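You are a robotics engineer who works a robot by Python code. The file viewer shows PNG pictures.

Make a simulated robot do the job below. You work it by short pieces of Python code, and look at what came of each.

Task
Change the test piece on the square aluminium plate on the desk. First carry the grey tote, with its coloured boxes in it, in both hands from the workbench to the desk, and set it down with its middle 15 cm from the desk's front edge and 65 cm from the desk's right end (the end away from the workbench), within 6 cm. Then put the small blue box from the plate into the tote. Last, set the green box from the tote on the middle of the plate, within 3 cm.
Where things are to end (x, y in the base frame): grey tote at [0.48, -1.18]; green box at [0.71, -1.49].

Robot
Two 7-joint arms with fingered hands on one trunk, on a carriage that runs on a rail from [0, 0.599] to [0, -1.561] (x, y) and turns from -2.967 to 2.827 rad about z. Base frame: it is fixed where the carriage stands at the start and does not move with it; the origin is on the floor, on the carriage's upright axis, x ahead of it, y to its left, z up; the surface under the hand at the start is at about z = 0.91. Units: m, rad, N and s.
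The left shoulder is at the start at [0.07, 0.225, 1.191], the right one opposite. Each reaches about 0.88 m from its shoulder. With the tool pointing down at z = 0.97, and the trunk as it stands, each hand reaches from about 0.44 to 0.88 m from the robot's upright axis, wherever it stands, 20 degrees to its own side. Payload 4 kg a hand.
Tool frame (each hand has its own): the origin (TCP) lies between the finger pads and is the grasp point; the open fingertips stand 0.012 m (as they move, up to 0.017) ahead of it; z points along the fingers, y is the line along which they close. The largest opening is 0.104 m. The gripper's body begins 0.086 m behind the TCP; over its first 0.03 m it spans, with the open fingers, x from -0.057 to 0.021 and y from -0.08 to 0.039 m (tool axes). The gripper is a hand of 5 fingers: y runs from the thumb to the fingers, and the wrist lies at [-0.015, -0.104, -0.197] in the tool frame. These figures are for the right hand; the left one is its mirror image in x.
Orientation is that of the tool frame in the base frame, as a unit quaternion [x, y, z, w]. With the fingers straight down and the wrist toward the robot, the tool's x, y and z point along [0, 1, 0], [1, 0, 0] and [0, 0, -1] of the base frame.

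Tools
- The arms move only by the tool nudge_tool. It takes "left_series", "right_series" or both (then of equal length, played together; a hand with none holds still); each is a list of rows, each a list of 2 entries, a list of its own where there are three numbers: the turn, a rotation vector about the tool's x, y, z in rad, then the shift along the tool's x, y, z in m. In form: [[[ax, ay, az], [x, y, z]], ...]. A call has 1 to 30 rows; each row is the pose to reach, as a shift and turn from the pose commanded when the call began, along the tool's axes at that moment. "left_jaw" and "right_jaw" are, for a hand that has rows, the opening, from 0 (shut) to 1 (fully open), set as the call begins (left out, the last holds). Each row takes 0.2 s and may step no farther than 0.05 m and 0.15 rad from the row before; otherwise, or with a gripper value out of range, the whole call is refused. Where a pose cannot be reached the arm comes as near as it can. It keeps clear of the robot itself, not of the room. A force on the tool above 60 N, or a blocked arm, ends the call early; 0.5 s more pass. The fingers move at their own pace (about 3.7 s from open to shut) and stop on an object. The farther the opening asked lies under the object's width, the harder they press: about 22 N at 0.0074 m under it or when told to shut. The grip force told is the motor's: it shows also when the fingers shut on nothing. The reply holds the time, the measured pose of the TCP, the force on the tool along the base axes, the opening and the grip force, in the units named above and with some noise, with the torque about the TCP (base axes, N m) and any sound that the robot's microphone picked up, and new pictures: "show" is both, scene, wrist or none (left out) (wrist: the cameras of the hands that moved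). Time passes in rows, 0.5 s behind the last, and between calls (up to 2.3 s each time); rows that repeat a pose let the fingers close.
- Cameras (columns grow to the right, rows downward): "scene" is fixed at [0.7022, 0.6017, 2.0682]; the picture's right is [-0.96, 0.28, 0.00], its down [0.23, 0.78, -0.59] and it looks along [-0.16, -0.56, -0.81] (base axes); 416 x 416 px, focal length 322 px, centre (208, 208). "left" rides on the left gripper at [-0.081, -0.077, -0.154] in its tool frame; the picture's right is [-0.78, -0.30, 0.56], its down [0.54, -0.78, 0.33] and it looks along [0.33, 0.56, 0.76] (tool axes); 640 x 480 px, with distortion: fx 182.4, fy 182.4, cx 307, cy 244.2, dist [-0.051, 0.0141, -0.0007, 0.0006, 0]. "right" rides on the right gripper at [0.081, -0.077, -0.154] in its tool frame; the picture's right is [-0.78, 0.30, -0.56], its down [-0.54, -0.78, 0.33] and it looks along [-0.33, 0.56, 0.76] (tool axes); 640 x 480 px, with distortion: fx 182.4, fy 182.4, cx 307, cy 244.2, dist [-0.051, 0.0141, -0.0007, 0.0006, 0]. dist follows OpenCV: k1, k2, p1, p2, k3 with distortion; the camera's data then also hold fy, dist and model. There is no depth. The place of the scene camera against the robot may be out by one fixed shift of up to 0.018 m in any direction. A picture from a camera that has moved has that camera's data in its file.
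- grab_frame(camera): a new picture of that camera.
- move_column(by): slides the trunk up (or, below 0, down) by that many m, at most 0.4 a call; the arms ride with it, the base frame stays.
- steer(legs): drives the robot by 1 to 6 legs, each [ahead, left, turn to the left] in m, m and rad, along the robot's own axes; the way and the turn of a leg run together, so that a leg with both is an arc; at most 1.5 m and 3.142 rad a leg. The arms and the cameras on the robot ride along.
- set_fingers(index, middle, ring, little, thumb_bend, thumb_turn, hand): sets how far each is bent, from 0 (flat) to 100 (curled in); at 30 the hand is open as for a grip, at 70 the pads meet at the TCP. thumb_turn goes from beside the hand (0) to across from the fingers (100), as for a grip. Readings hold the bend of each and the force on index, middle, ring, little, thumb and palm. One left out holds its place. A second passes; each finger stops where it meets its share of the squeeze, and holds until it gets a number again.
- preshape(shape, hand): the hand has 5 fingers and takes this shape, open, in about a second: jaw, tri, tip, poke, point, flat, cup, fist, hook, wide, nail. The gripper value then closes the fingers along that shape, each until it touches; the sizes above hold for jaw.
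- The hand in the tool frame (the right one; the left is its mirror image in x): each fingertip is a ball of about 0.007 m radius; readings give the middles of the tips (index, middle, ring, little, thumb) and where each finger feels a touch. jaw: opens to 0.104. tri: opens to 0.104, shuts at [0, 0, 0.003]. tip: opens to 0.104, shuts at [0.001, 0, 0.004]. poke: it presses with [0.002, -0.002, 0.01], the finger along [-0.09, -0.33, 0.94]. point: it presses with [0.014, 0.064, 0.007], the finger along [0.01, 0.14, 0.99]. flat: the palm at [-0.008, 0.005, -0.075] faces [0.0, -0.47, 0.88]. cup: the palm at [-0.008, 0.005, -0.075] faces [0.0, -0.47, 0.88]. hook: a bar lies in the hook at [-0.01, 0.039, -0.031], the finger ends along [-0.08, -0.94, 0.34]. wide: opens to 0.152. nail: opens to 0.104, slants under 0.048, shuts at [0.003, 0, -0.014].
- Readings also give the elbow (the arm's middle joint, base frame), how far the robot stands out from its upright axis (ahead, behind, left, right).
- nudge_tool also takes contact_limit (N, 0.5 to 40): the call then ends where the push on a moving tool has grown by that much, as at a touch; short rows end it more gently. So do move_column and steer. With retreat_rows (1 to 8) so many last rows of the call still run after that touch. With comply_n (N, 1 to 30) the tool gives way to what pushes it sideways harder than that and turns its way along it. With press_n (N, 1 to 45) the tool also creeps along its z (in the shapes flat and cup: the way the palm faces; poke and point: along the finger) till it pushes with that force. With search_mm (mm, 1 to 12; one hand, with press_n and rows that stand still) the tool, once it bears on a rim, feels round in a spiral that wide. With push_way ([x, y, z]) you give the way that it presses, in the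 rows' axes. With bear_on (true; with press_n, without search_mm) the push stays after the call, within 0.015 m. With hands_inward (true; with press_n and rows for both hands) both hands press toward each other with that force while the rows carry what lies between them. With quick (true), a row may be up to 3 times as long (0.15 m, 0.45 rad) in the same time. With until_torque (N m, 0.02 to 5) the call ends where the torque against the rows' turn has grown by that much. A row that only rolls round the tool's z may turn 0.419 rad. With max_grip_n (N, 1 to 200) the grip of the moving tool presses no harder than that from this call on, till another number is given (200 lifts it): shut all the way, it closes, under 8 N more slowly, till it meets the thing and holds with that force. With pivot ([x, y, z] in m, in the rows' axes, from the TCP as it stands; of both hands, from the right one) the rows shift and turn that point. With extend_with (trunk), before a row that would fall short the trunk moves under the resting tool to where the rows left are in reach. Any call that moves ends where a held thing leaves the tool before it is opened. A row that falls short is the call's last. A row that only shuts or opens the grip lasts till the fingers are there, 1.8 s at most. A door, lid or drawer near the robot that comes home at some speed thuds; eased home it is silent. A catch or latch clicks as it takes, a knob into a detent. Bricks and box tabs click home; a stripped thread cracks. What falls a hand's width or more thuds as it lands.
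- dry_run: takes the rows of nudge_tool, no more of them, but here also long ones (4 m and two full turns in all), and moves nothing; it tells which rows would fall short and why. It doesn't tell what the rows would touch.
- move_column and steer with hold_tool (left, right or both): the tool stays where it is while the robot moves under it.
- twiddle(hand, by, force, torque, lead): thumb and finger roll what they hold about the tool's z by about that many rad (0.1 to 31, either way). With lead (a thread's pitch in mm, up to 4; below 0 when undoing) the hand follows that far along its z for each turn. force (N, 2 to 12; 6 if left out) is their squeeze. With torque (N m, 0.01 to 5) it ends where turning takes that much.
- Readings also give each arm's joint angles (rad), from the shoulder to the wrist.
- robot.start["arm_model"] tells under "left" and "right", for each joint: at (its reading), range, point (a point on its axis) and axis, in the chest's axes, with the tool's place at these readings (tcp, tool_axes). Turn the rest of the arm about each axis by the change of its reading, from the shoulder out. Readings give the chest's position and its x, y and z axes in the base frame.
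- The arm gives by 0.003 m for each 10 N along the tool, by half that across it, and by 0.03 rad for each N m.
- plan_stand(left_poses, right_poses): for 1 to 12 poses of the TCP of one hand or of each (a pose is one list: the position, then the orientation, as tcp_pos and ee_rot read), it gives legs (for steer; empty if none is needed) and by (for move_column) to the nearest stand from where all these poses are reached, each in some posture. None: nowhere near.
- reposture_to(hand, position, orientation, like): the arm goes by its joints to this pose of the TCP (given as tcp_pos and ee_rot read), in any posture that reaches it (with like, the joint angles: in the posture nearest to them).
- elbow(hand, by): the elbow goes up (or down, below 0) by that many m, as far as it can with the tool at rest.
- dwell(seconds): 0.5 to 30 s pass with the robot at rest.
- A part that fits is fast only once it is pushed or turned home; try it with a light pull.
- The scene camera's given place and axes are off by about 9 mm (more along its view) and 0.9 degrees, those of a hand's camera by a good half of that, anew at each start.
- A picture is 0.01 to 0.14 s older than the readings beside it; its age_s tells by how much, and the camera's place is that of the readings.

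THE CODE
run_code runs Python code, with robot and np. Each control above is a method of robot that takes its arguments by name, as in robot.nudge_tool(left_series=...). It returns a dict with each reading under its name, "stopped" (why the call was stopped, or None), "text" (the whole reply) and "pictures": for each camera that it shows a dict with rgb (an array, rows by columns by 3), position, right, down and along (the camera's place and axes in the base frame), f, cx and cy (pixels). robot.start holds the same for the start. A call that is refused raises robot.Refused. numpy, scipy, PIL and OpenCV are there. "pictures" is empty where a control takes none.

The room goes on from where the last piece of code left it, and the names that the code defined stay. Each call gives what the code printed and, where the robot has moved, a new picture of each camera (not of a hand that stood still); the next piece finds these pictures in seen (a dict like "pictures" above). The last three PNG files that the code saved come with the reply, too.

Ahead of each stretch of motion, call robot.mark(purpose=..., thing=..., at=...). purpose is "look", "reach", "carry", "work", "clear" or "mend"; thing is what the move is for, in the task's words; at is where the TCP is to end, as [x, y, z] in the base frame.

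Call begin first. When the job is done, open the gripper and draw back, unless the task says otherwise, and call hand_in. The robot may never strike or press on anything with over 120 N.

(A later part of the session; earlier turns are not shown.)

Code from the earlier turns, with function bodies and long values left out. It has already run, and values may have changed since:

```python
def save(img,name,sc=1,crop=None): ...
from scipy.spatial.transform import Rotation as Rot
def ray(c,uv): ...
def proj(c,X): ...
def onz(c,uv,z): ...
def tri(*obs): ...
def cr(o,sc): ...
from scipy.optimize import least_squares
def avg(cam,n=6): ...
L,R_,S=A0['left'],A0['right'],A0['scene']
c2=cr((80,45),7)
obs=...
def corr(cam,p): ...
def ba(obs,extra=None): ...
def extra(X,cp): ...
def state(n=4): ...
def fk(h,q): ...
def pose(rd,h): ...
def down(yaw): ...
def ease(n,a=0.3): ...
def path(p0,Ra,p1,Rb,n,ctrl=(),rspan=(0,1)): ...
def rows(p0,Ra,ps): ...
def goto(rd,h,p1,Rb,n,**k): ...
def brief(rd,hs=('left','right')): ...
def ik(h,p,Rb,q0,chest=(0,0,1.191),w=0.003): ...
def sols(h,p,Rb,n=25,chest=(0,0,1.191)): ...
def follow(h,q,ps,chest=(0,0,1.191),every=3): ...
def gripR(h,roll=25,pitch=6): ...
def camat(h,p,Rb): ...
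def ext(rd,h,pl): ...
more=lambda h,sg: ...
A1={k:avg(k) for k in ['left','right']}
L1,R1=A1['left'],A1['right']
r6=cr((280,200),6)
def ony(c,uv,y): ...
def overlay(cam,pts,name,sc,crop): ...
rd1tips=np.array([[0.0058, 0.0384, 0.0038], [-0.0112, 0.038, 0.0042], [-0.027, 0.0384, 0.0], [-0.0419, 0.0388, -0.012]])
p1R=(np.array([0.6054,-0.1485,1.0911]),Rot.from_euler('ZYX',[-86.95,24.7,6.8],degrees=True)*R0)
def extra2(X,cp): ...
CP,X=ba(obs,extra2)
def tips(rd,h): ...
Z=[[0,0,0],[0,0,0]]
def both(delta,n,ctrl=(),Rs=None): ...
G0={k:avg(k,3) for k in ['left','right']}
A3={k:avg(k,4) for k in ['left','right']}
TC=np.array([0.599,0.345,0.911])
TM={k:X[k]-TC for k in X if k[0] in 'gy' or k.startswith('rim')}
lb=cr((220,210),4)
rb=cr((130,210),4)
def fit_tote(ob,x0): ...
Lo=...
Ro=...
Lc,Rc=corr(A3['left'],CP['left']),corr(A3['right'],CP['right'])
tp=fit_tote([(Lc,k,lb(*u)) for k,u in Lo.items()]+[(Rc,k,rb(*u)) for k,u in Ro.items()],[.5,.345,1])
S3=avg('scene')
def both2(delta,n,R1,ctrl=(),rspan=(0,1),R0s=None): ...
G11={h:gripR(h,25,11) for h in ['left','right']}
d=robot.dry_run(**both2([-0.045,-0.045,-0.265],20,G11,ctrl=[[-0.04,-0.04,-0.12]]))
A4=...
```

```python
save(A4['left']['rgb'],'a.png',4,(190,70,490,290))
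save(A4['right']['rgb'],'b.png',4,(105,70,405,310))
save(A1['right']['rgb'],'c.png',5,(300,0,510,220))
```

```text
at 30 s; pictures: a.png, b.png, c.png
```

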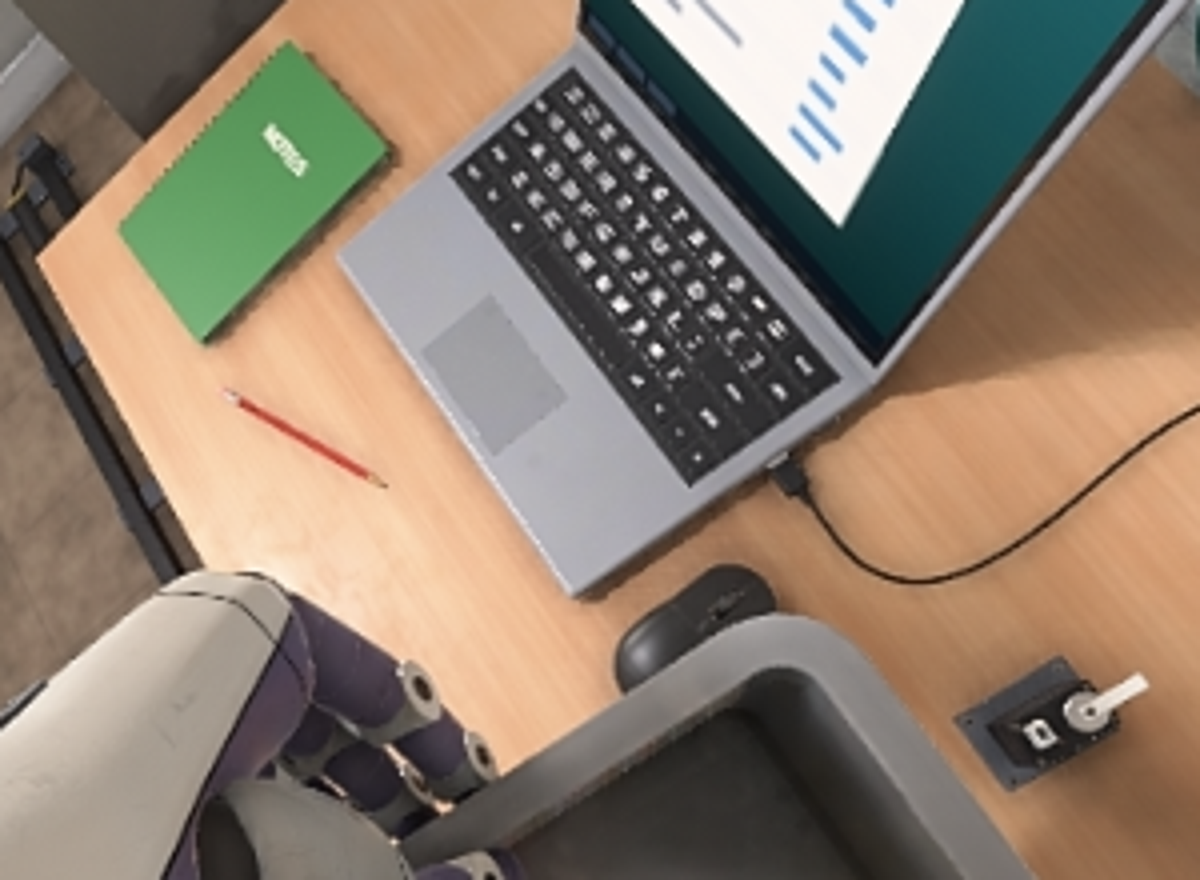

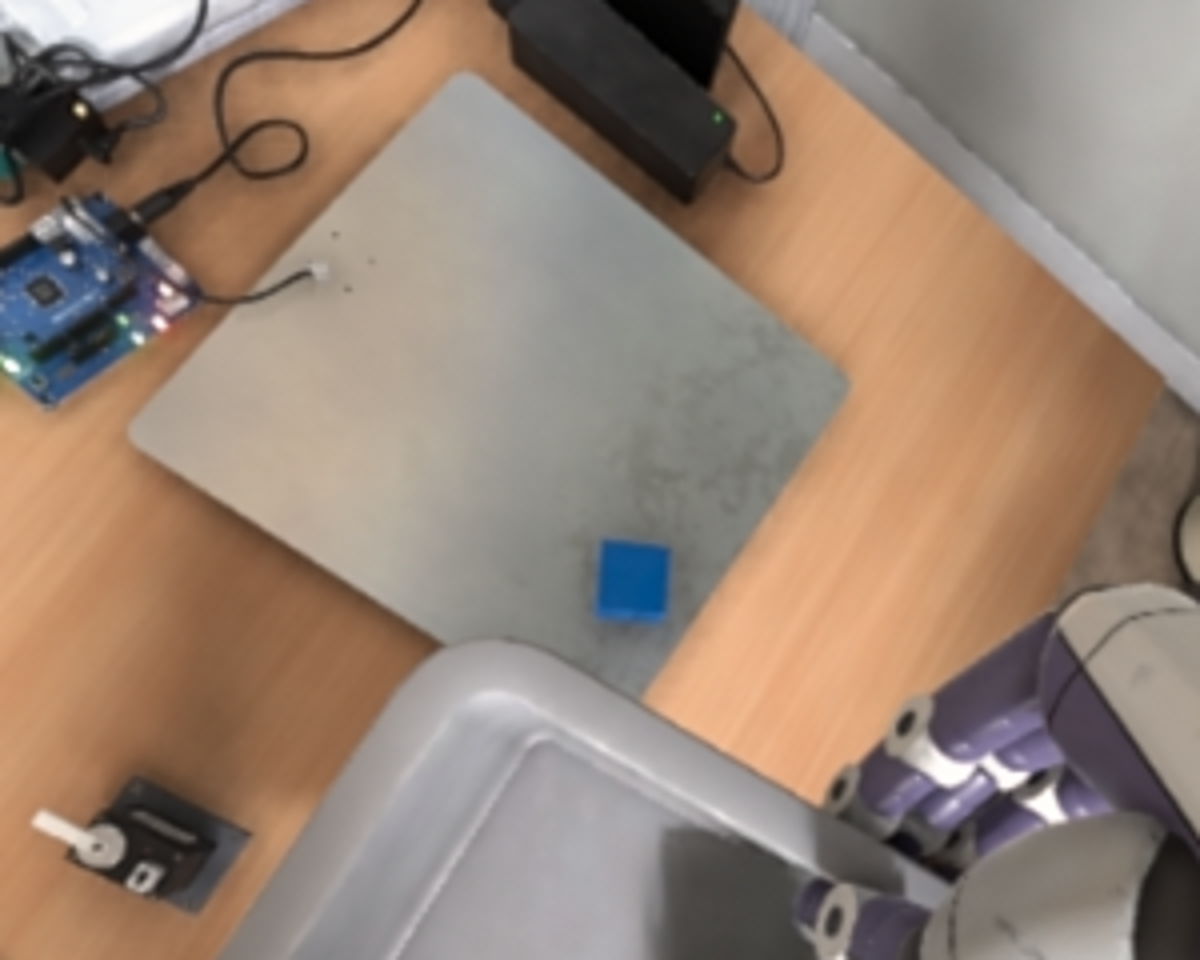

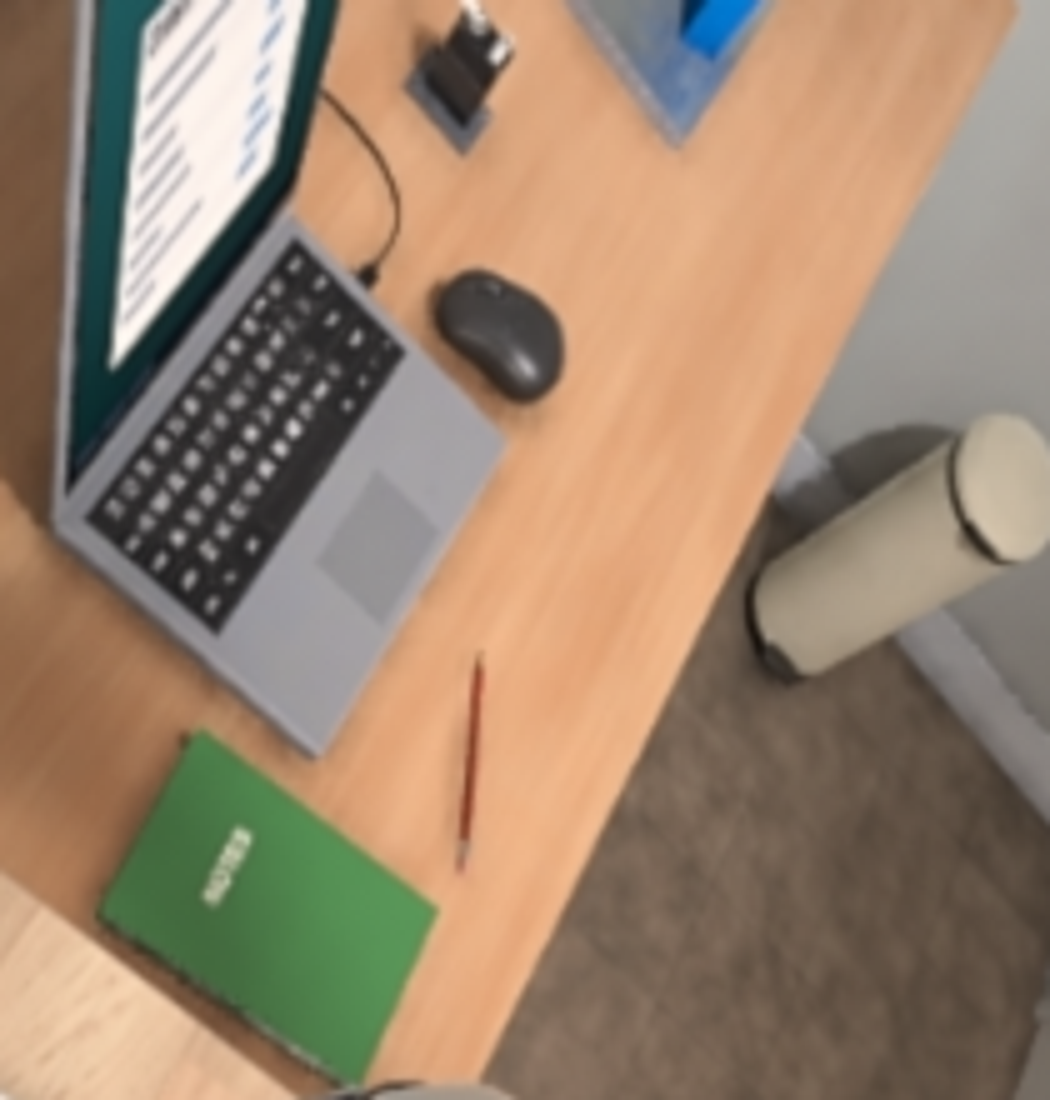

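```python
L4,R4=A4['left'],A4['right']; ld=cr((190,70),4); rdd=cr((105,70),4); re_=cr((300,0),5)
for k,uv in dict(pen1=(388,487),pen2=(221,390),lap1=(340,257),lap2=(573,590),book=(390,148),deskNL=(37,260)).items(): obs[k].append(('left',L4,ld(*uv)))
for k,uv in dict(pen1=(481,650),pen2=(461,872),lap1=(323,752),lap2=(506,434),book=(200,729)).items(): obs[k].append(('right',R1,re_(*uv)))
obs['kb1']=[('left',L4,ld(449,175)),('right',R1,re_(218,636)),('scene',S,c2(543,896))]
obs['kb2']=[('left',L4,ld(692,488)),('right',R1,re_(408,351)),('scene',S,c2(484,655))]
obs['kb3']=[('left',L4,ld(841,379)),('right',R1,re_(297,237))]
obs['kb4']=[('left',L4,ld(573,67)),('right',R1,re_(85,517))]
obs['sv1']=[('left',L4,ld(953,720)),('right',R4,rdd(197,914)),('right',R1,re_(465,154))]
obs['sv2']=[('left',L4,ld(1008,792)),('right',R4,rdd(252,833))]
obs['svh']=[('left',L4,ld(1090,712)),('right',R4,rdd(99,846))]
obs['deskNR']=[('right',R4,rdd(1167,381)),('scene',S,c2(641,90)),('right',R1,re_(1019,8))]
obs['plateNL'].append(('right',R1,re_(680,149)))
def extra3(X,cp):
    e=[(X['knot'][2]-.91)/.004]
    zs=[X[k][2] for k in ['rimFR','rimNR','rimFL','rimNL']]; e+=list((zs-np.mean(zs))/.001)
    zs=[X[k][2] for k in ['g1','g2','g3','g4','y1','y2','y3','y4']]; e+=list((zs-np.mean(zs))/.001)
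    zd=X['deskNL'][2]; e+=[(X['pen1'][2]-zd-.004)/.002,(X['pen2'][2]-zd-.004)/.002,(X['deskNR'][2]-zd)/.001]
    pr=proj(corr(R1,cp['right']),p1R[0]+p1R[1].apply(rd1tips))
    e+=list(((pr-[r6(*u) for u in [(232,328),(300,375),(380,408),(482,428)]])/1.5).ravel()); return e
CP,X=ba(obs,extra3); print(CP)
for k,v in X.items(): print(k,v)
zd=X['deskNL'][2]; L4c,R4c,R1c,Sc=corr(L4,CP['left']),corr(R4,CP['right']),corr(R1,CP['right']),corr(S,CP['scene'])
print('plate',[onz(R4c,rdd(*u),zd+.006) for u in [(122,434),(463,63),(855,380)]])
print('mouse',onz(L4c,ld(615,665),zd+.012),onz(L4c,ld(765,580),zd+.012),onz(L4c,ld(670,598),zd+.012),onz(R1c,re_(540,398),zd+.012),onz(R1c,re_(545,305),zd+.022))
print('blue',tri((R4c,rdd(635,577)),(Sc,c2(457,292))),[onz(R4c,rdd(*u),zd+.046) for u in [(602,540),(671,546),(668,614),(597,609)]])
```

```text
rms 0.8425329739974007
{'scene': array([-0.0019, -0.0005, -0.0201,  0.0069, -0.0083, -0.0079]), 'left': array([-0.003 , -0.0028, -0.0016,  0.0033,  0.0056,  0.0014]), 'right': array([-0.0071, -0.0079,  0.0082, -0.    , -0.0006, -0.0008])}
rimFR [0.6837 0.2092 0.9833]
rimNR [0.5153 0.2099 0.9834]
rimFL [0.6832 0.4825 0.9838]
rimNL [0.5145 0.4799 0.9835]
g1 [0.6021 0.2561 0.9557]
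g2 [0.5853 0.2922 0.9552]
g3 [0.5488 0.2756 0.9548]
g4 [0.5654 0.2382 0.9556]
y1 [0.6497 0.3261 0.9562]
y2 [0.6598 0.3654 0.9558]
y3 [0.6207 0.3751 0.9551]
y4 [0.611  0.3352 0.9562]
knot [0.7963 0.2226 0.9118]
lcd1 [ 0.5457 -0.1312  0.9295]
lcd2 [ 0.5241 -0.1324  0.9281]
lcd3 [ 0.5239 -0.1912  0.9287]
lcd4 [ 0.5461 -0.1892  0.9308]
pen1 [ 0.4863 -0.7911  0.7438]
pen2 [ 0.4154 -0.631   0.7449]
lap1 [ 0.5539 -0.6188  0.7532]
lap2 [ 0.5554 -0.9404  0.7574]
book [ 0.6303 -0.5729  0.7518]
deskNL [ 0.3257 -0.3798  0.7397]
plateNL [ 0.5557 -1.3368  0.7399]
lugF [0.6596 0.2    0.9314]
lugN [0.5417 0.1993 0.9331]
kb1 [ 0.6521 -0.6319  0.757 ]
kb2 [ 0.6531 -0.9299  0.7552]
kb3 [ 0.7605 -0.9284  0.7556]
kb4 [ 0.7604 -0.6324  0.7578]
sv1 [ 0.6972 -1.1362  0.7405]
sv2 [ 0.6979 -1.1871  0.7389]
svh [ 0.7423 -1.1618  0.7811]
deskNR [ 0.3281 -1.829   0.7393]
plate [array([ 0.8693, -1.3412,  0.7457]), array([ 0.8625, -1.6485,  0.7457]), array([ 0.5479, -1.64  ,  0.7457])]
mouse [ 0.55   -0.9965  0.7517] [ 0.656  -1.0047  0.7517] [ 0.6029 -0.9803  0.7517] [ 0.5493 -1.0021  0.7517] [ 0.5861 -1.0554  0.7617]
blue (array([ 0.595 , -1.4232,  0.7864]), array([0.0013, 0.0013])) [array([ 0.6234, -1.4311,  0.7857]), array([ 0.589 , -1.4513,  0.7857]), array([ 0.5688, -1.4156,  0.7857]), array([ 0.6042, -1.3954,  0.7857])]
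at 30 s; pictures: none, as the robot has not moved
```

```python
mv=both2([-0.043,0.004,-0.243],18,G11,ctrl=[[-0.043,0.004,-0.08]],rspan=(0.1,0.9))
d=robot.dry_run(**mv); print(d['text'][:100])
if d['text'].startswith('every row'):
    robot.mark(purpose='carry',thing='grey tote',at=[0.462,-1.33,0.792])
    rd=robot.nudge_tool(**mv); brief(rd)
    A5={k:avg(k,4) for k in ['left','right']}
    save(A5['left']['rgb'],'a.png',4,(220,210,500,480))
    save(A5['right']['rgb'],'b.png',4,(130,210,410,480))
```

```text
every row is in reach
left fingertips at the last pose, as now bent (base frame): [[0.472, -1.043, 0
t 34.2 stopped None base [0.0029, -1.1872, -0.014] chest [0.0006, -1.1823, 1.1914]
left p [0.4639, -1.0491, 0.8091] ypr [ 84.   23.9 -11.7] F [-0.4, -6.5, -3.2] M [0.26, 0.09, 0.0] w 0.0025 g 22.0 [7.2, 11.2, 1.3, 0.1, 23.2, 0.0] 
   q [1.3, 0.691, -1.794, 2.014, 0.981, -1.504, 3.016] elb [0.3393, -0.7621, 1.1135]
right p [0.4606, -1.3302, 0.8103] ypr [-85.4  23.8  11.9] F [-0.2, 5.9, -2.6] M [-0.29, -0.06, 0.0] w 0.0002 g 21.7 [12.3, 4.9, 2.3, 3.0, 25.9, 0.0] 
   q [1.415, 0.665, -1.93, 2.016, -2.112, 1.421, -0.073] elb [0.3417, -1.607, 1.1418]
  left_touch [[-0.0084, 0.0039, -0.001], [0.0048, 0.0033, 0.0103], [0.0268, -0.0009, 0.0008], None, [-0.0004, -0.0067, -0.0058]]
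  right_touch [[0.0062, 0.0012, 0.0014], [-0.0138, 0.0026, 0.0074], [-0.0287, -0.0012, 0.0028], [-0.0433, 0.002, -0.0199], [0.0003, -0.0081, -0.0069]]
  left joints allow a turn about the tool's z of [2.269, -0.524]
  right joints allow a turn about the tool's z of [6.283, -0.873]
at 34 s; pictures: scene, right, left, a.png, b.png
```

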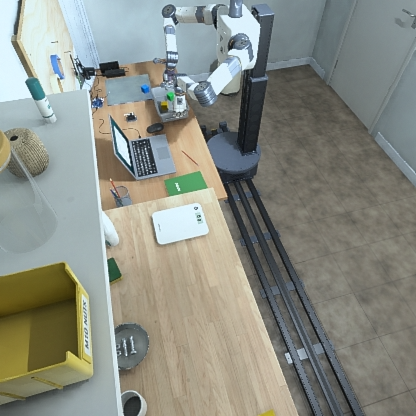

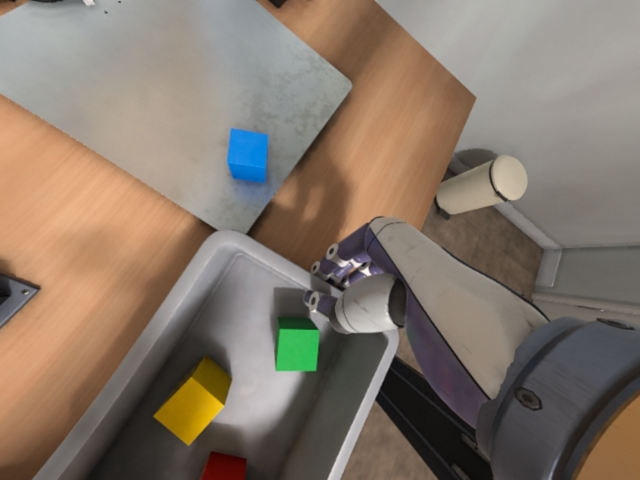

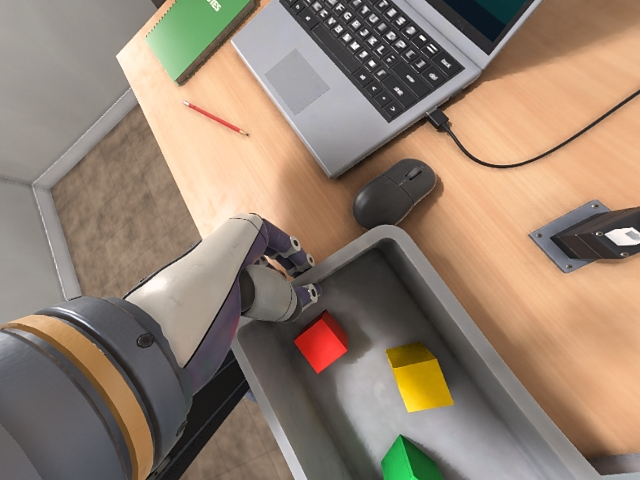

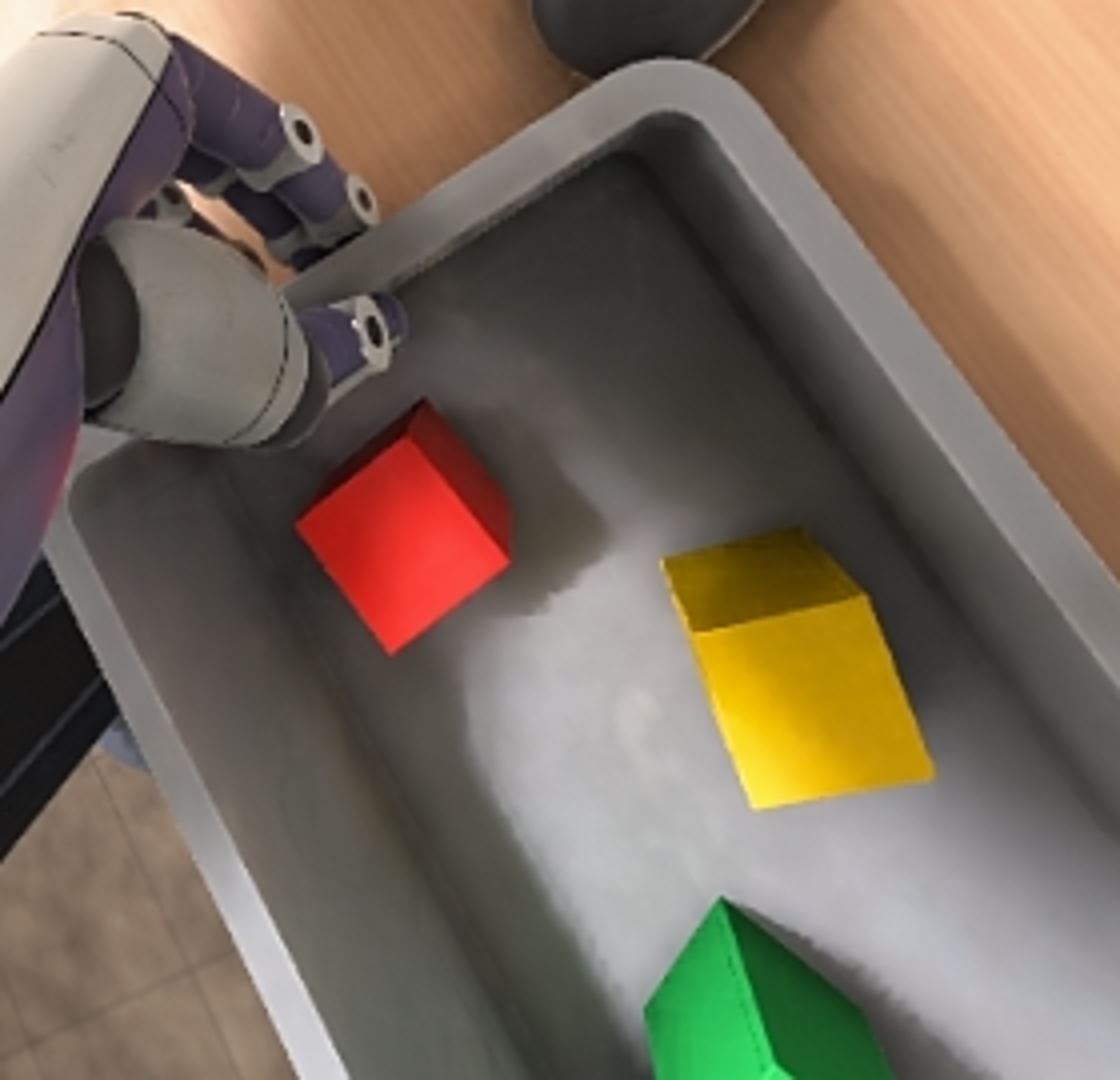

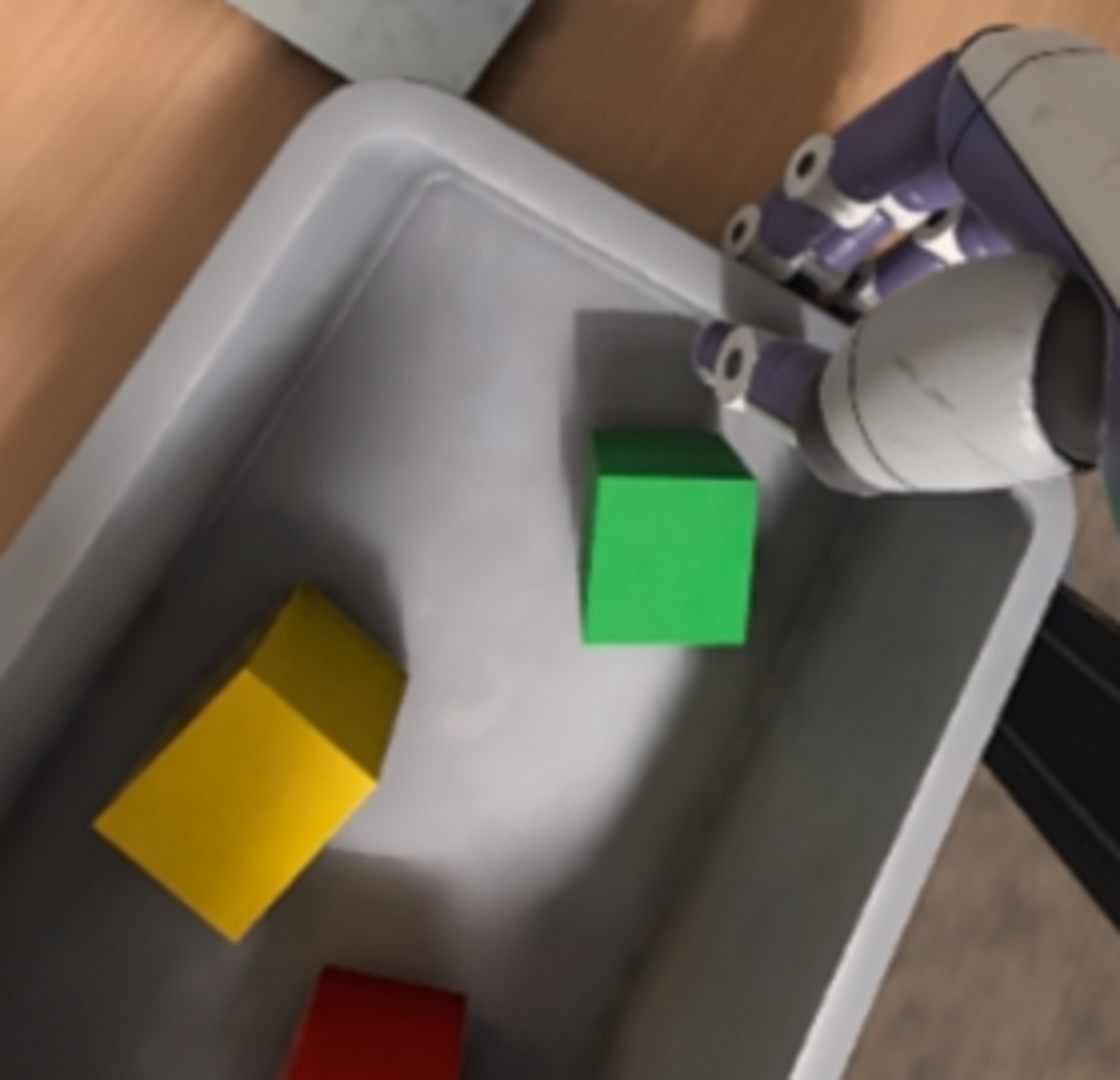

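```python
Lc,Rc=corr(A5['left'],CP['left']),corr(A5['right'],CP['right'])
Lo=dict(y1=(937,775),y2=(867,595),y3=(695,632),y4=(756,809),y3b=(662,558),y2b=(803,526),g2b=(723,896))
Ro=dict(g1=(597,476),g2=(585,644),g3=(745,644),g4=(756,479),g1b=(592,430),y1=(246,670),y2=(93,825),y3=(236,942),y4=(378,782),y1b=(304,583),y4b=(409,674))
tp=fit_tote([(Lc,k,lb(*u)) for k,u in Lo.items()]+[(Rc,k,rb(*u)) for k,u in Ro.items()],[.465,-1.19,.76])
print('plate edges',[onz(Rc,rb(*u),.746) for u in [(228,0),(352,82),(468,95),(532,0)]])
print('floor corner',onz(Rc,rb(437,175),tp[2]+.004),onz(Lc,lb(628,150),tp[2]+.004))
print('mouse',[onz(Lc,lb(*u),.75) for u in [(535,20),(590,78),(700,60),(760,0)]])
mv=both([0,0,-0.026],9,Rs=G11); print(robot.dry_run(**mv)['text'][:200])
```

```text
tote [ 0.466  -1.1911  0.7601] [-0.5901  1.7115  0.2485] rms 0.8045153017077477
plate edges [array([ 0.6282, -1.3327,  0.746 ]), array([ 0.5847, -1.3308,  0.746 ]), array([ 0.5535, -1.346 ,  0.746 ]), array([ 0.5533, -1.3832,  0.746 ])]
floor corner [ 0.5456 -1.3204  0.7641] [ 0.5457 -1.0569  0.7641]
mouse [array([ 0.5474, -1.005 ,  0.75  ]), array([ 0.5511, -1.0311,  0.75  ]), array([ 0.5821, -1.0453,  0.75  ]), array([ 0.6077, -1.0396,  0.75  ])]
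every row is in reach
left fingertips at the last pose, as now bent (base frame): [[0.472, -1.043, 0.781], [0.457, -1.043, 0.777], [0.438, -1.043, 0.779], [0.422, -1.033, 0.784], [0.464, -1.057, 0.786
at 34 s; pictures: scene
```

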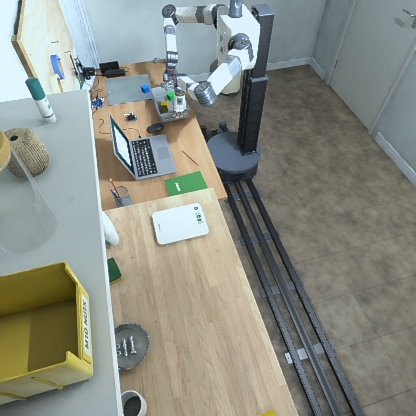

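```python
mv=both([-0.004,0.001,-0.023],9,Rs=G11,ctrl=[[-0.004,0.001,-0.008]])
rd=robot.nudge_tool(**mv,contact_limit=4); brief(rd)
```

```text
t 36.5 stopped stopped in row 9 (left hand): the force on the tool changed by as much as was asked; the commanded pose now lies on the row's line, as far along as the tool got base [0.0029, -1.1872, -0.014] chest [0.0005, -1.1824, 1.1913]
left p [0.4598, -1.0483, 0.7927] ypr [ 84.1  23.7 -11.8] F [0.2, -4.2, -0.9] M [0.32, 0.0, -0.02] w 0.0026 g 22.4 [7.5, 11.9, 1.6, 0.0, 22.8, 0.0] 
   q [1.225, 0.693, -1.759, 2.002, 0.922, -1.515, 3.007] elb [0.3301, -0.7607, 1.0965]
right p [0.4565, -1.33, 0.791] ypr [-85.2  23.9  12.4] F [-0.5, 3.7, -1.6] M [-0.24, -0.13, 0.0] w 0.0002 g 21.8 [13.0, 5.2, 2.2, 3.4, 25.0, 0.1] 
   q [1.379, 0.656, -1.948, 2.004, -2.162, 1.4, -0.051] elb [0.3366, -1.6068, 1.1273]
  left_touch [[-0.008, 0.0039, -0.0007], [0.0051, 0.0034, 0.0096], [0.0269, -0.0012, 0.0015], None, [0.0005, -0.0066, -0.0064]]
  right_touch [[0.0057, 0.0018, 0.0025], [-0.013, 0.0016, 0.0083], [-0.0288, -0.0007, 0.0029], [-0.0438, 0.0022, -0.0182], [-0.0002, -0.0084, -0.0067]]
  left joints allow a turn about the tool's z of [2.269, -0.524]
  right joints allow a turn about the tool's z of [6.283, -0.873]
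  stopped in row 9 (left hand) the force on the tool changed by as much as was asked; the commanded pose now lies on the row's line, as far along as the tool got
at 36 s; pictures: scene, right, left
```

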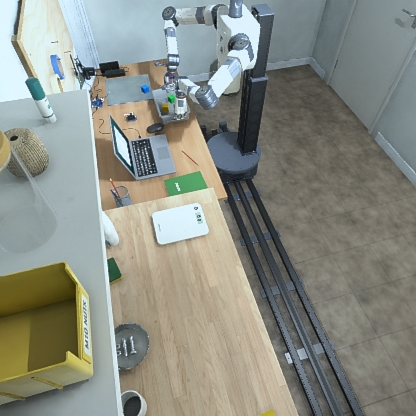

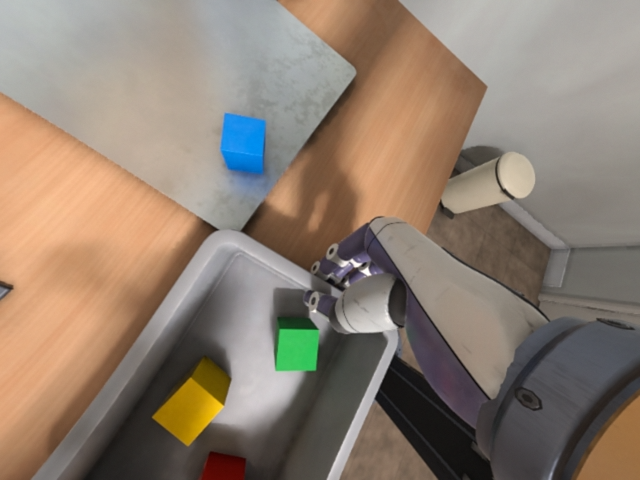

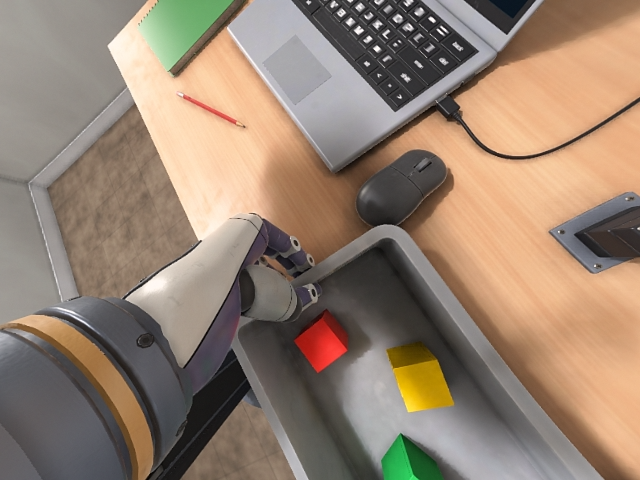

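```python
robot.mark(purpose='clear',thing='grey tote',at=[0.4565,-1.33,0.79])
mv=both([0,0,-0.0015],2,Rs=G11)
mv={k:v+[v[-1]]*6 for k,v in mv.items()}
rd=robot.nudge_tool(**mv,left_jaw=0.56,right_jaw=0.56); brief(rd)
A6={k:avg(k,5) for k in ['left','right']}
save(A6['right']['rgb'],'a.png',10,(200,95,290,190))
```

```text
t 39.2 stopped None base [0.0029, -1.1872, -0.014] chest [0.0002, -1.1823, 1.191]
left p [0.4606, -1.0451, 0.7903] ypr [ 84.1  24.  -11.8] F [-0.5, 0.4, 0.4] M [0.02, -0.02, 0.01] w 0.0585 g 0.1 [0.0, 0.1, 0.0, 0.0, 0.0, 0.1] 
   q [1.169, 0.71, -1.696, 2.002, 0.897, -1.536, 2.976] elb [0.326, -0.7561, 1.0838]
right p [0.4558, -1.3319, 0.7904] ypr [-85.3  24.3  12.1] F [0.1, -1.0, 0.1] M [-0.02, -0.05, -0.04] w 0.0586 g 0.2 [0.0, 0.1, 0.1, 0.0, 0.0, 0.0] 
   q [1.377, 0.665, -1.946, 2.002, -2.157, 1.391, -0.061] elb [0.3383, -1.6088, 1.1322]
  left_mean force [0.17, 0.14, -0.11]
  right_mean force [0.2, -0.17, 0.13]
  left joints allow a turn about the tool's z of [2.269, -0.524]
  right joints allow a turn about the tool's z of [6.283, -0.873]
at 39 s; pictures: scene, right, left, a.png
```

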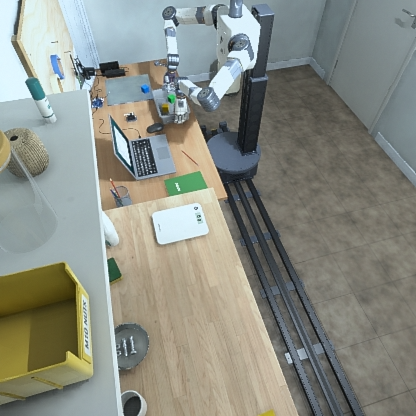

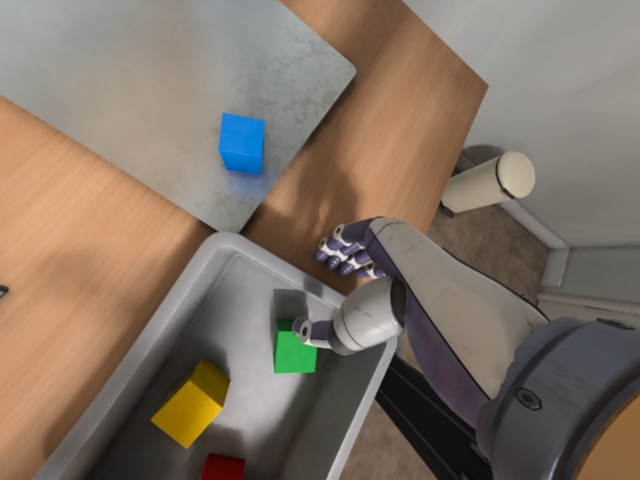

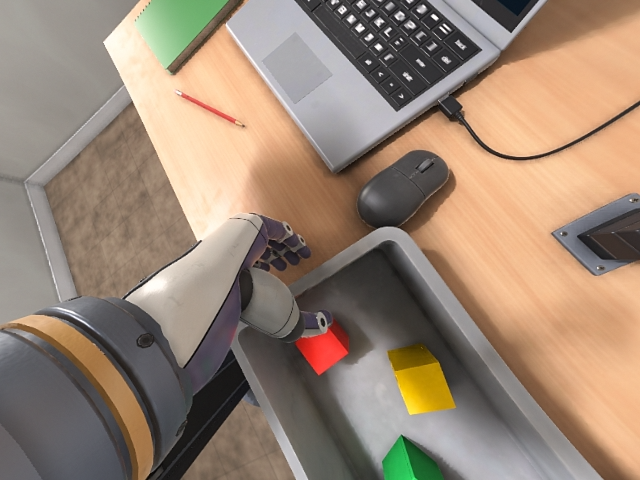

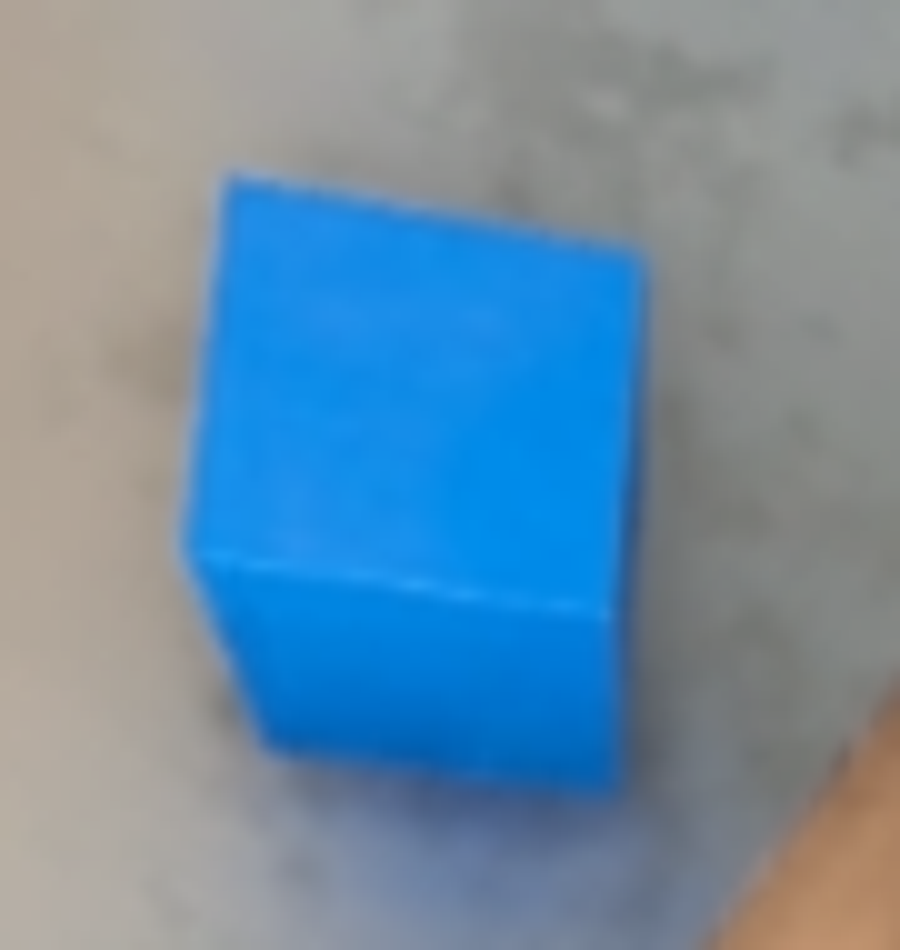

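```python
R6c=corr(A6['right'],CP['right']); rf=cr((200,95),10)
for a,b in zip([(226,170),(648,254),(618,610),(183,552)],[(602,540),(671,546),(668,614),(597,609)]):
    print(tri((R6c,rf(*a)),(R4c,rdd(*b))),onz(R6c,rf(*a),.786))
def fit_cube(ob,x0):
    # ob: cam,(sx,sy,sz),uv ; params x,y,ztop,yaw,size
    def f(p): return np.r_[np.concatenate([proj(cm,p[:3]+Rot.from_euler('z',p[3]).apply(np.array([k[0]/2,k[1]/2,k[2]])*p[4]))[0]-uv for cm,k,uv in ob]),(p[4]-.04)/.001]
    so=least_squares(f,np.r_[x0,.04],x_scale=.01); print('cube',so.x[:3],np.degrees(so.x[3]).round(1),so.x[4].round(4),'rms',np.sqrt(np.mean(so.fun**2)).round(2)); return so.x
ks=[(1,-1,0),(-1,-1,0),(-1,1,0),(1,1,0),(-1,1,-1),(1,1,-1)]
ob=[(R6c,k,rf(*u)) for k,u in zip(ks,[(226,170),(648,254),(618,610),(183,552),(622,795),(265,750)])]+[(R4c,k,rdd(*u)) for k,u in zip(ks,[(602,540),(671,546),(668,614),(597,609)])]
B=fit_cube(ob,[.596,-1.423,.786,.52])
Lpark=Rot.from_euler('z',-20,degrees=True)*gripR('left',20,6)
ls=goto(rd,'left',[0.48,-0.81,0.95],Lpark,18,ctrl=[[0.462,-1.045,0.90],[0.465,-1.02,0.95]],rspan=(0.15,1))
Gb=down(-60); pb=np.array([B[0],B[1],0.845])+Gb.apply([0.004,0,0])
rs=goto(rd,'right',pb,Gb,18,ctrl=[[0.456,-1.332,0.885],[0.50,-1.36,0.895],[0.57,-1.405,0.885]],rspan=(0.22,1))
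nxt=ext(rd,'right',[(pb-[0,0,.075],Gb),(pb+[0,0,.04],Gb),([0.445,-1.186,0.88],down(-90)),([0.445,-1.186,0.77],down(-90)),([0.445,-1.186,0.86],down(-90)),([0.44,-1.23,0.87],down(-30)),([0.438,-1.269,0.85],down(25)),([0.438,-1.269,0.77],down(25)),([0.438,-1.269,0.88],down(25)),([0.71,-1.49,0.86],down(0)),([0.71,-1.49,0.77],down(0))])
print(robot.dry_run(left_series=ls+[ls[-1]]*len(nxt),right_series=rs+nxt)['text'])
for p,Rr in path(*pose(rd,'right'),pb,Gb,18,ctrl=[[0.456,-1.332,0.885],[0.50,-1.36,0.895],[0.57,-1.405,0.885]],rspan=(0.22,1))[2:10]: print((p+Rr.apply([[0,-.043,.003],[-.011,.043,.004]])).ravel())
```

```text
(array([ 0.623 , -1.4301,  0.7898]), array([0.0001, 0.0001])) [ 0.6255 -1.4322  0.786 ]
(array([ 0.5889, -1.4511,  0.7861]), array([0., 0.])) [ 0.589  -1.4512  0.786 ]
(array([ 0.569 , -1.4147,  0.7897]), array([0.0002, 0.0002])) [ 0.5703 -1.4164  0.786 ]
(array([ 0.6039, -1.3947,  0.7903]), array([0., 0.])) [ 0.6061 -1.3963  0.786 ]
cube [ 0.5963 -1.4224  0.7891] 28.4 0.04 rms 0.26
every row is in reach
left fingertips at the last pose, as now bent (base frame): [[0.498, -0.784, 0.936], [0.482, -0.778, 0.934], [0.467, -0.77, 0.935], [0.455, -0.759, 0.944], [0.466, -0.845, 0.961]]
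right fingertips at the last pose, as now bent (base frame): [[0.747, -1.484, 0.766], [0.747, -1.501, 0.766], [0.747, -1.518, 0.771], [0.75, -1.533, 0.783], [0.674, -1.49, 0.767]]
[ 0.4541 -1.2922  0.8261  0.4499 -1.3698  0.7878]
[ 0.4561 -1.2935  0.8402  0.4519 -1.3711  0.8019]
[ 0.4602 -1.2961  0.8557  0.4561 -1.3738  0.8174]
[ 0.4657 -1.3002  0.8687  0.4645 -1.3794  0.8336]
[ 0.4741 -1.3063  0.8789  0.4762 -1.387   0.8471]
[ 0.4849 -1.314   0.8852  0.4903 -1.3958  0.8569]
[ 0.4969 -1.3227  0.888   0.5057 -1.4053  0.8631]
[ 0.5094 -1.3318  0.8877  0.5217 -1.415   0.8664]
at 39 s; pictures: scene
```

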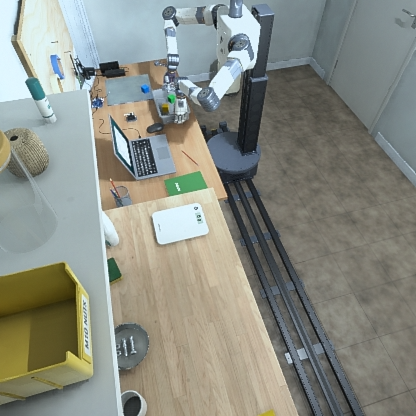

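```python
Gb=down(-61); pb=np.array([B[0],B[1],0.835])+Gb.apply([0.003,0,0])
rs=goto(rd,'right',pb,Gb,18,ctrl=[[0.456,-1.332,0.885],[0.50,-1.36,0.895],[0.57,-1.405,0.885]],rspan=(0.22,1))
robot.mark(purpose='reach',thing='small blue box',at=[float(pb[0]),float(pb[1]),0.774])
rd=robot.nudge_tool(left_series=ls,right_series=rs,right_jaw=0.66); brief(rd)
A7={k:avg(k,4) for k in ['left','right']}
def cube_pts(p): return [p[:3]+Rot.from_euler('z',p[3]).apply(np.array([a/2,b/2,cz])*p[4]) for a in (-1,1) for b in (-1,1) for cz in (0,-1)]
overlay(corr(A7['right'],CP['right']),cube_pts(B),'a.png',5,(230,200,430,380))
```

```text
t 43.3 stopped None base [0.0029, -1.1872, -0.014] chest [0.0003, -1.1823, 1.1909]
left p [0.4805, -0.8114, 0.9493] ypr [67.8 20.  -6.8] F [-0.4, -0.4, -0.3] M [-0.01, -0.01, 0.01] w 0.0586 g 0.1 [0.0, 0.0, 0.0, 0.1, 0.0, 0.0] 
   q [1.443, 1.335, -1.499, 2.023, 1.206, -1.539, 1.951] elb [0.1765, -0.6348, 1.1849]
right p [0.6002, -1.4196, 0.8349] ypr [-61.3  -0.1  -0.3] F [-0.4, 0.3, 0.5] M [0.01, 0.04, -0.01] w 0.0697 g 0.1 [0.1, 0.1, 0.1, 0.1, 0.1, 0.0] 
   q [1.555, 0.518, -2.033, 1.541, -2.126, 1.473, -0.899] elb [0.3699, -1.5675, 1.1775]
  left joints allow a turn about the tool's z of [4.363, -1.396]
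  right joints allow a turn about the tool's z of [4.363, -1.571]
at 43 s; pictures: scene, right, left, a.png
```

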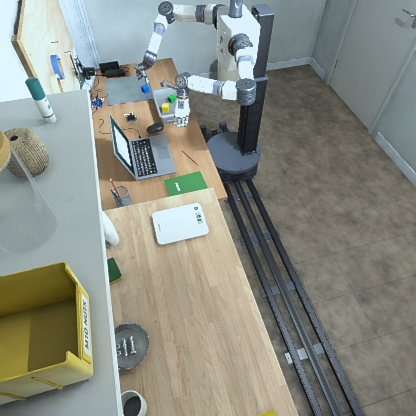

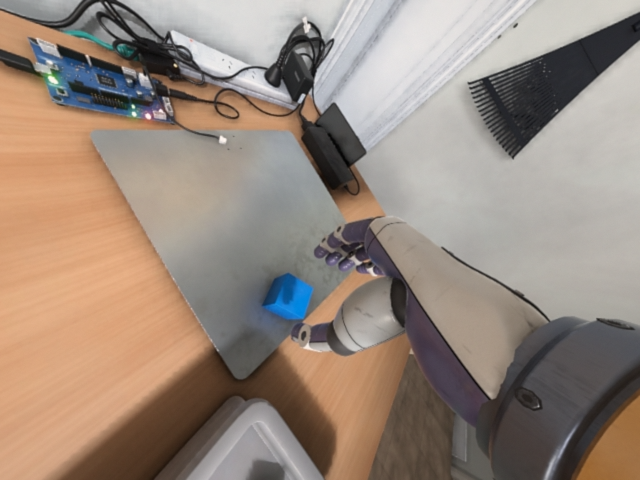

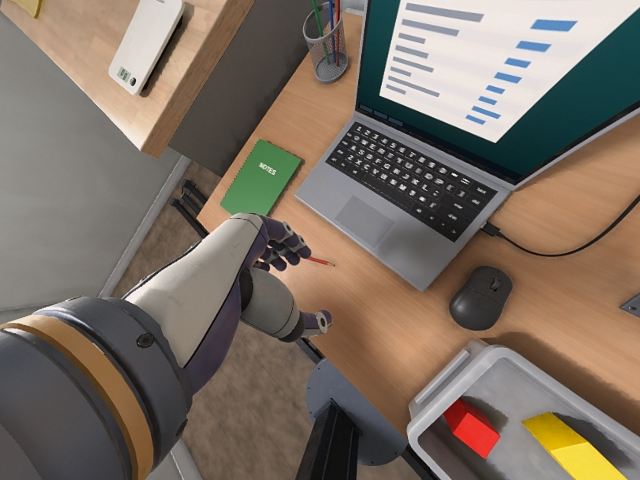

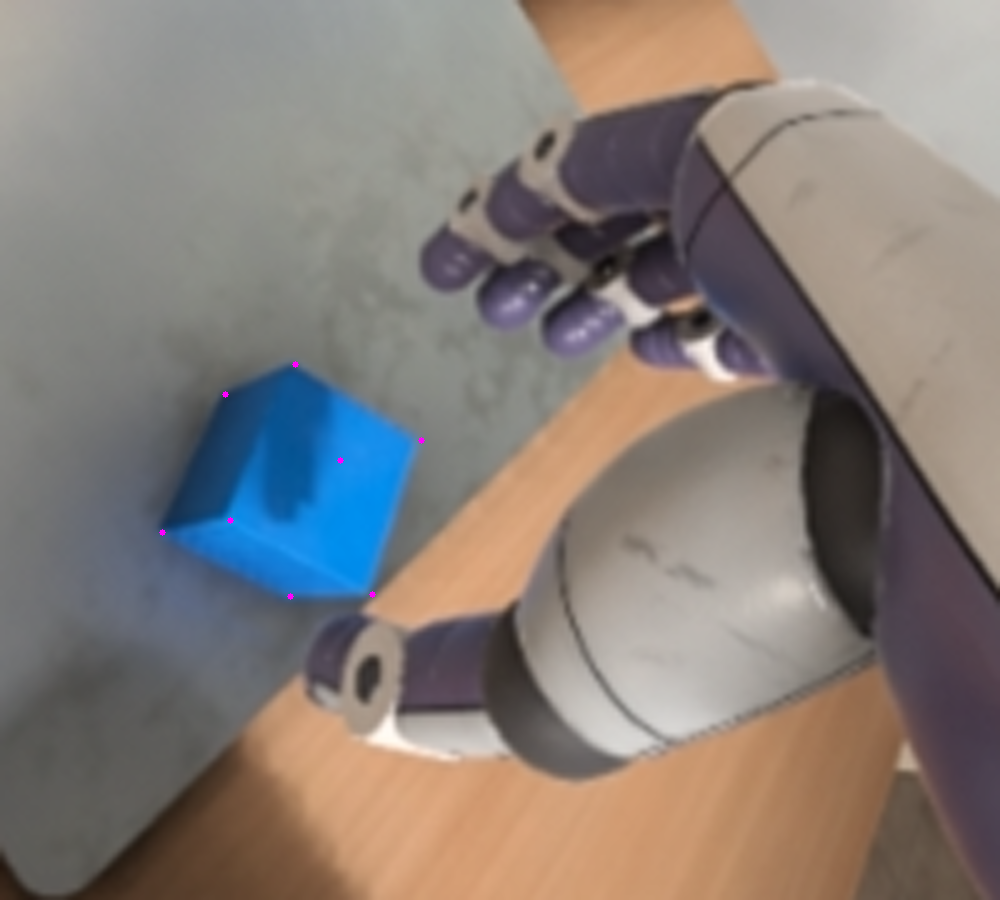

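```python
pg=np.array([B[0],B[1],0.776])+Gb.apply([0.0095,0,0])
rd=robot.nudge_tool(right_series=goto(rd,'right',pg,Gb,7,ctrl=[pg+[0,0,.03]])); brief(rd,['right'])
if rd['stopped'] is None and np.linalg.norm(rd['right_wrist_force'])<3:
    rd=robot.nudge_tool(right_series=[Z]*5,right_jaw=0.2,max_grip_n=12); brief(rd,['right']); print(rd['right_fingertips'])
    A8=avg('right',4); overlay(corr(A8,CP['right']),cube_pts(B),'a.png',5,(230,200,430,380))
```

```text
t 45.1 stopped None base [0.0029, -1.1872, -0.014] chest [0.0002, -1.1823, 1.1912]
right p [0.6044, -1.4177, 0.7765] ypr [-60.8   0.   -0.1] F [-1.0, -0.5, -0.1] M [0.03, -0.04, 0.03] w 0.0697 g 0.1 [0.1, 0.0, 0.0, 0.1, 0.0, 0.0] 
   q [1.457, 0.454, -2.08, 1.419, -2.171, 1.375, -0.874] elb [0.3749, -1.5488, 1.1441]
  right joints allow a turn about the tool's z of [1.571, -1.571]
t 47.1 stopped None base [0.0029, -1.1872, -0.014] chest [0.0002, -1.1823, 1.1912]
right p [0.6037, -1.4182, 0.7768] ypr [-60.8   0.   -0.1] F [0.5, 0.1, 0.2] M [-0.03, 0.0, 0.01] w 0.0312 g 11.9 [7.0, 3.5, 1.7, 0.1, 12.1, 0.1] 
   q [1.457, 0.456, -2.08, 1.421, -2.171, 1.377, -0.873] elb [0.3762, -1.5469, 1.1451]
  left_mean force [-0.04, 0.01, 0.02]
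  right_mean force [0.02, 0.08, -0.06]
  right_touch [[0.0069, 0.0168, 0.0037], [-0.0102, 0.0171, 0.0041], [-0.027, 0.0168, -0.0001], None, [0.0013, -0.0222, 0.0037]]
  right joints allow a turn about the tool's z of [1.571, -1.571]
[[0.0053, 0.0226, 0.0037], [-0.011, 0.0213, 0.0044], [-0.0281, 0.0222, -0.0002], [-0.0414, 0.0179, -0.012], [0.0016, -0.0272, 0.0037]]
at 47 s; pictures: scene, right, a.png
```

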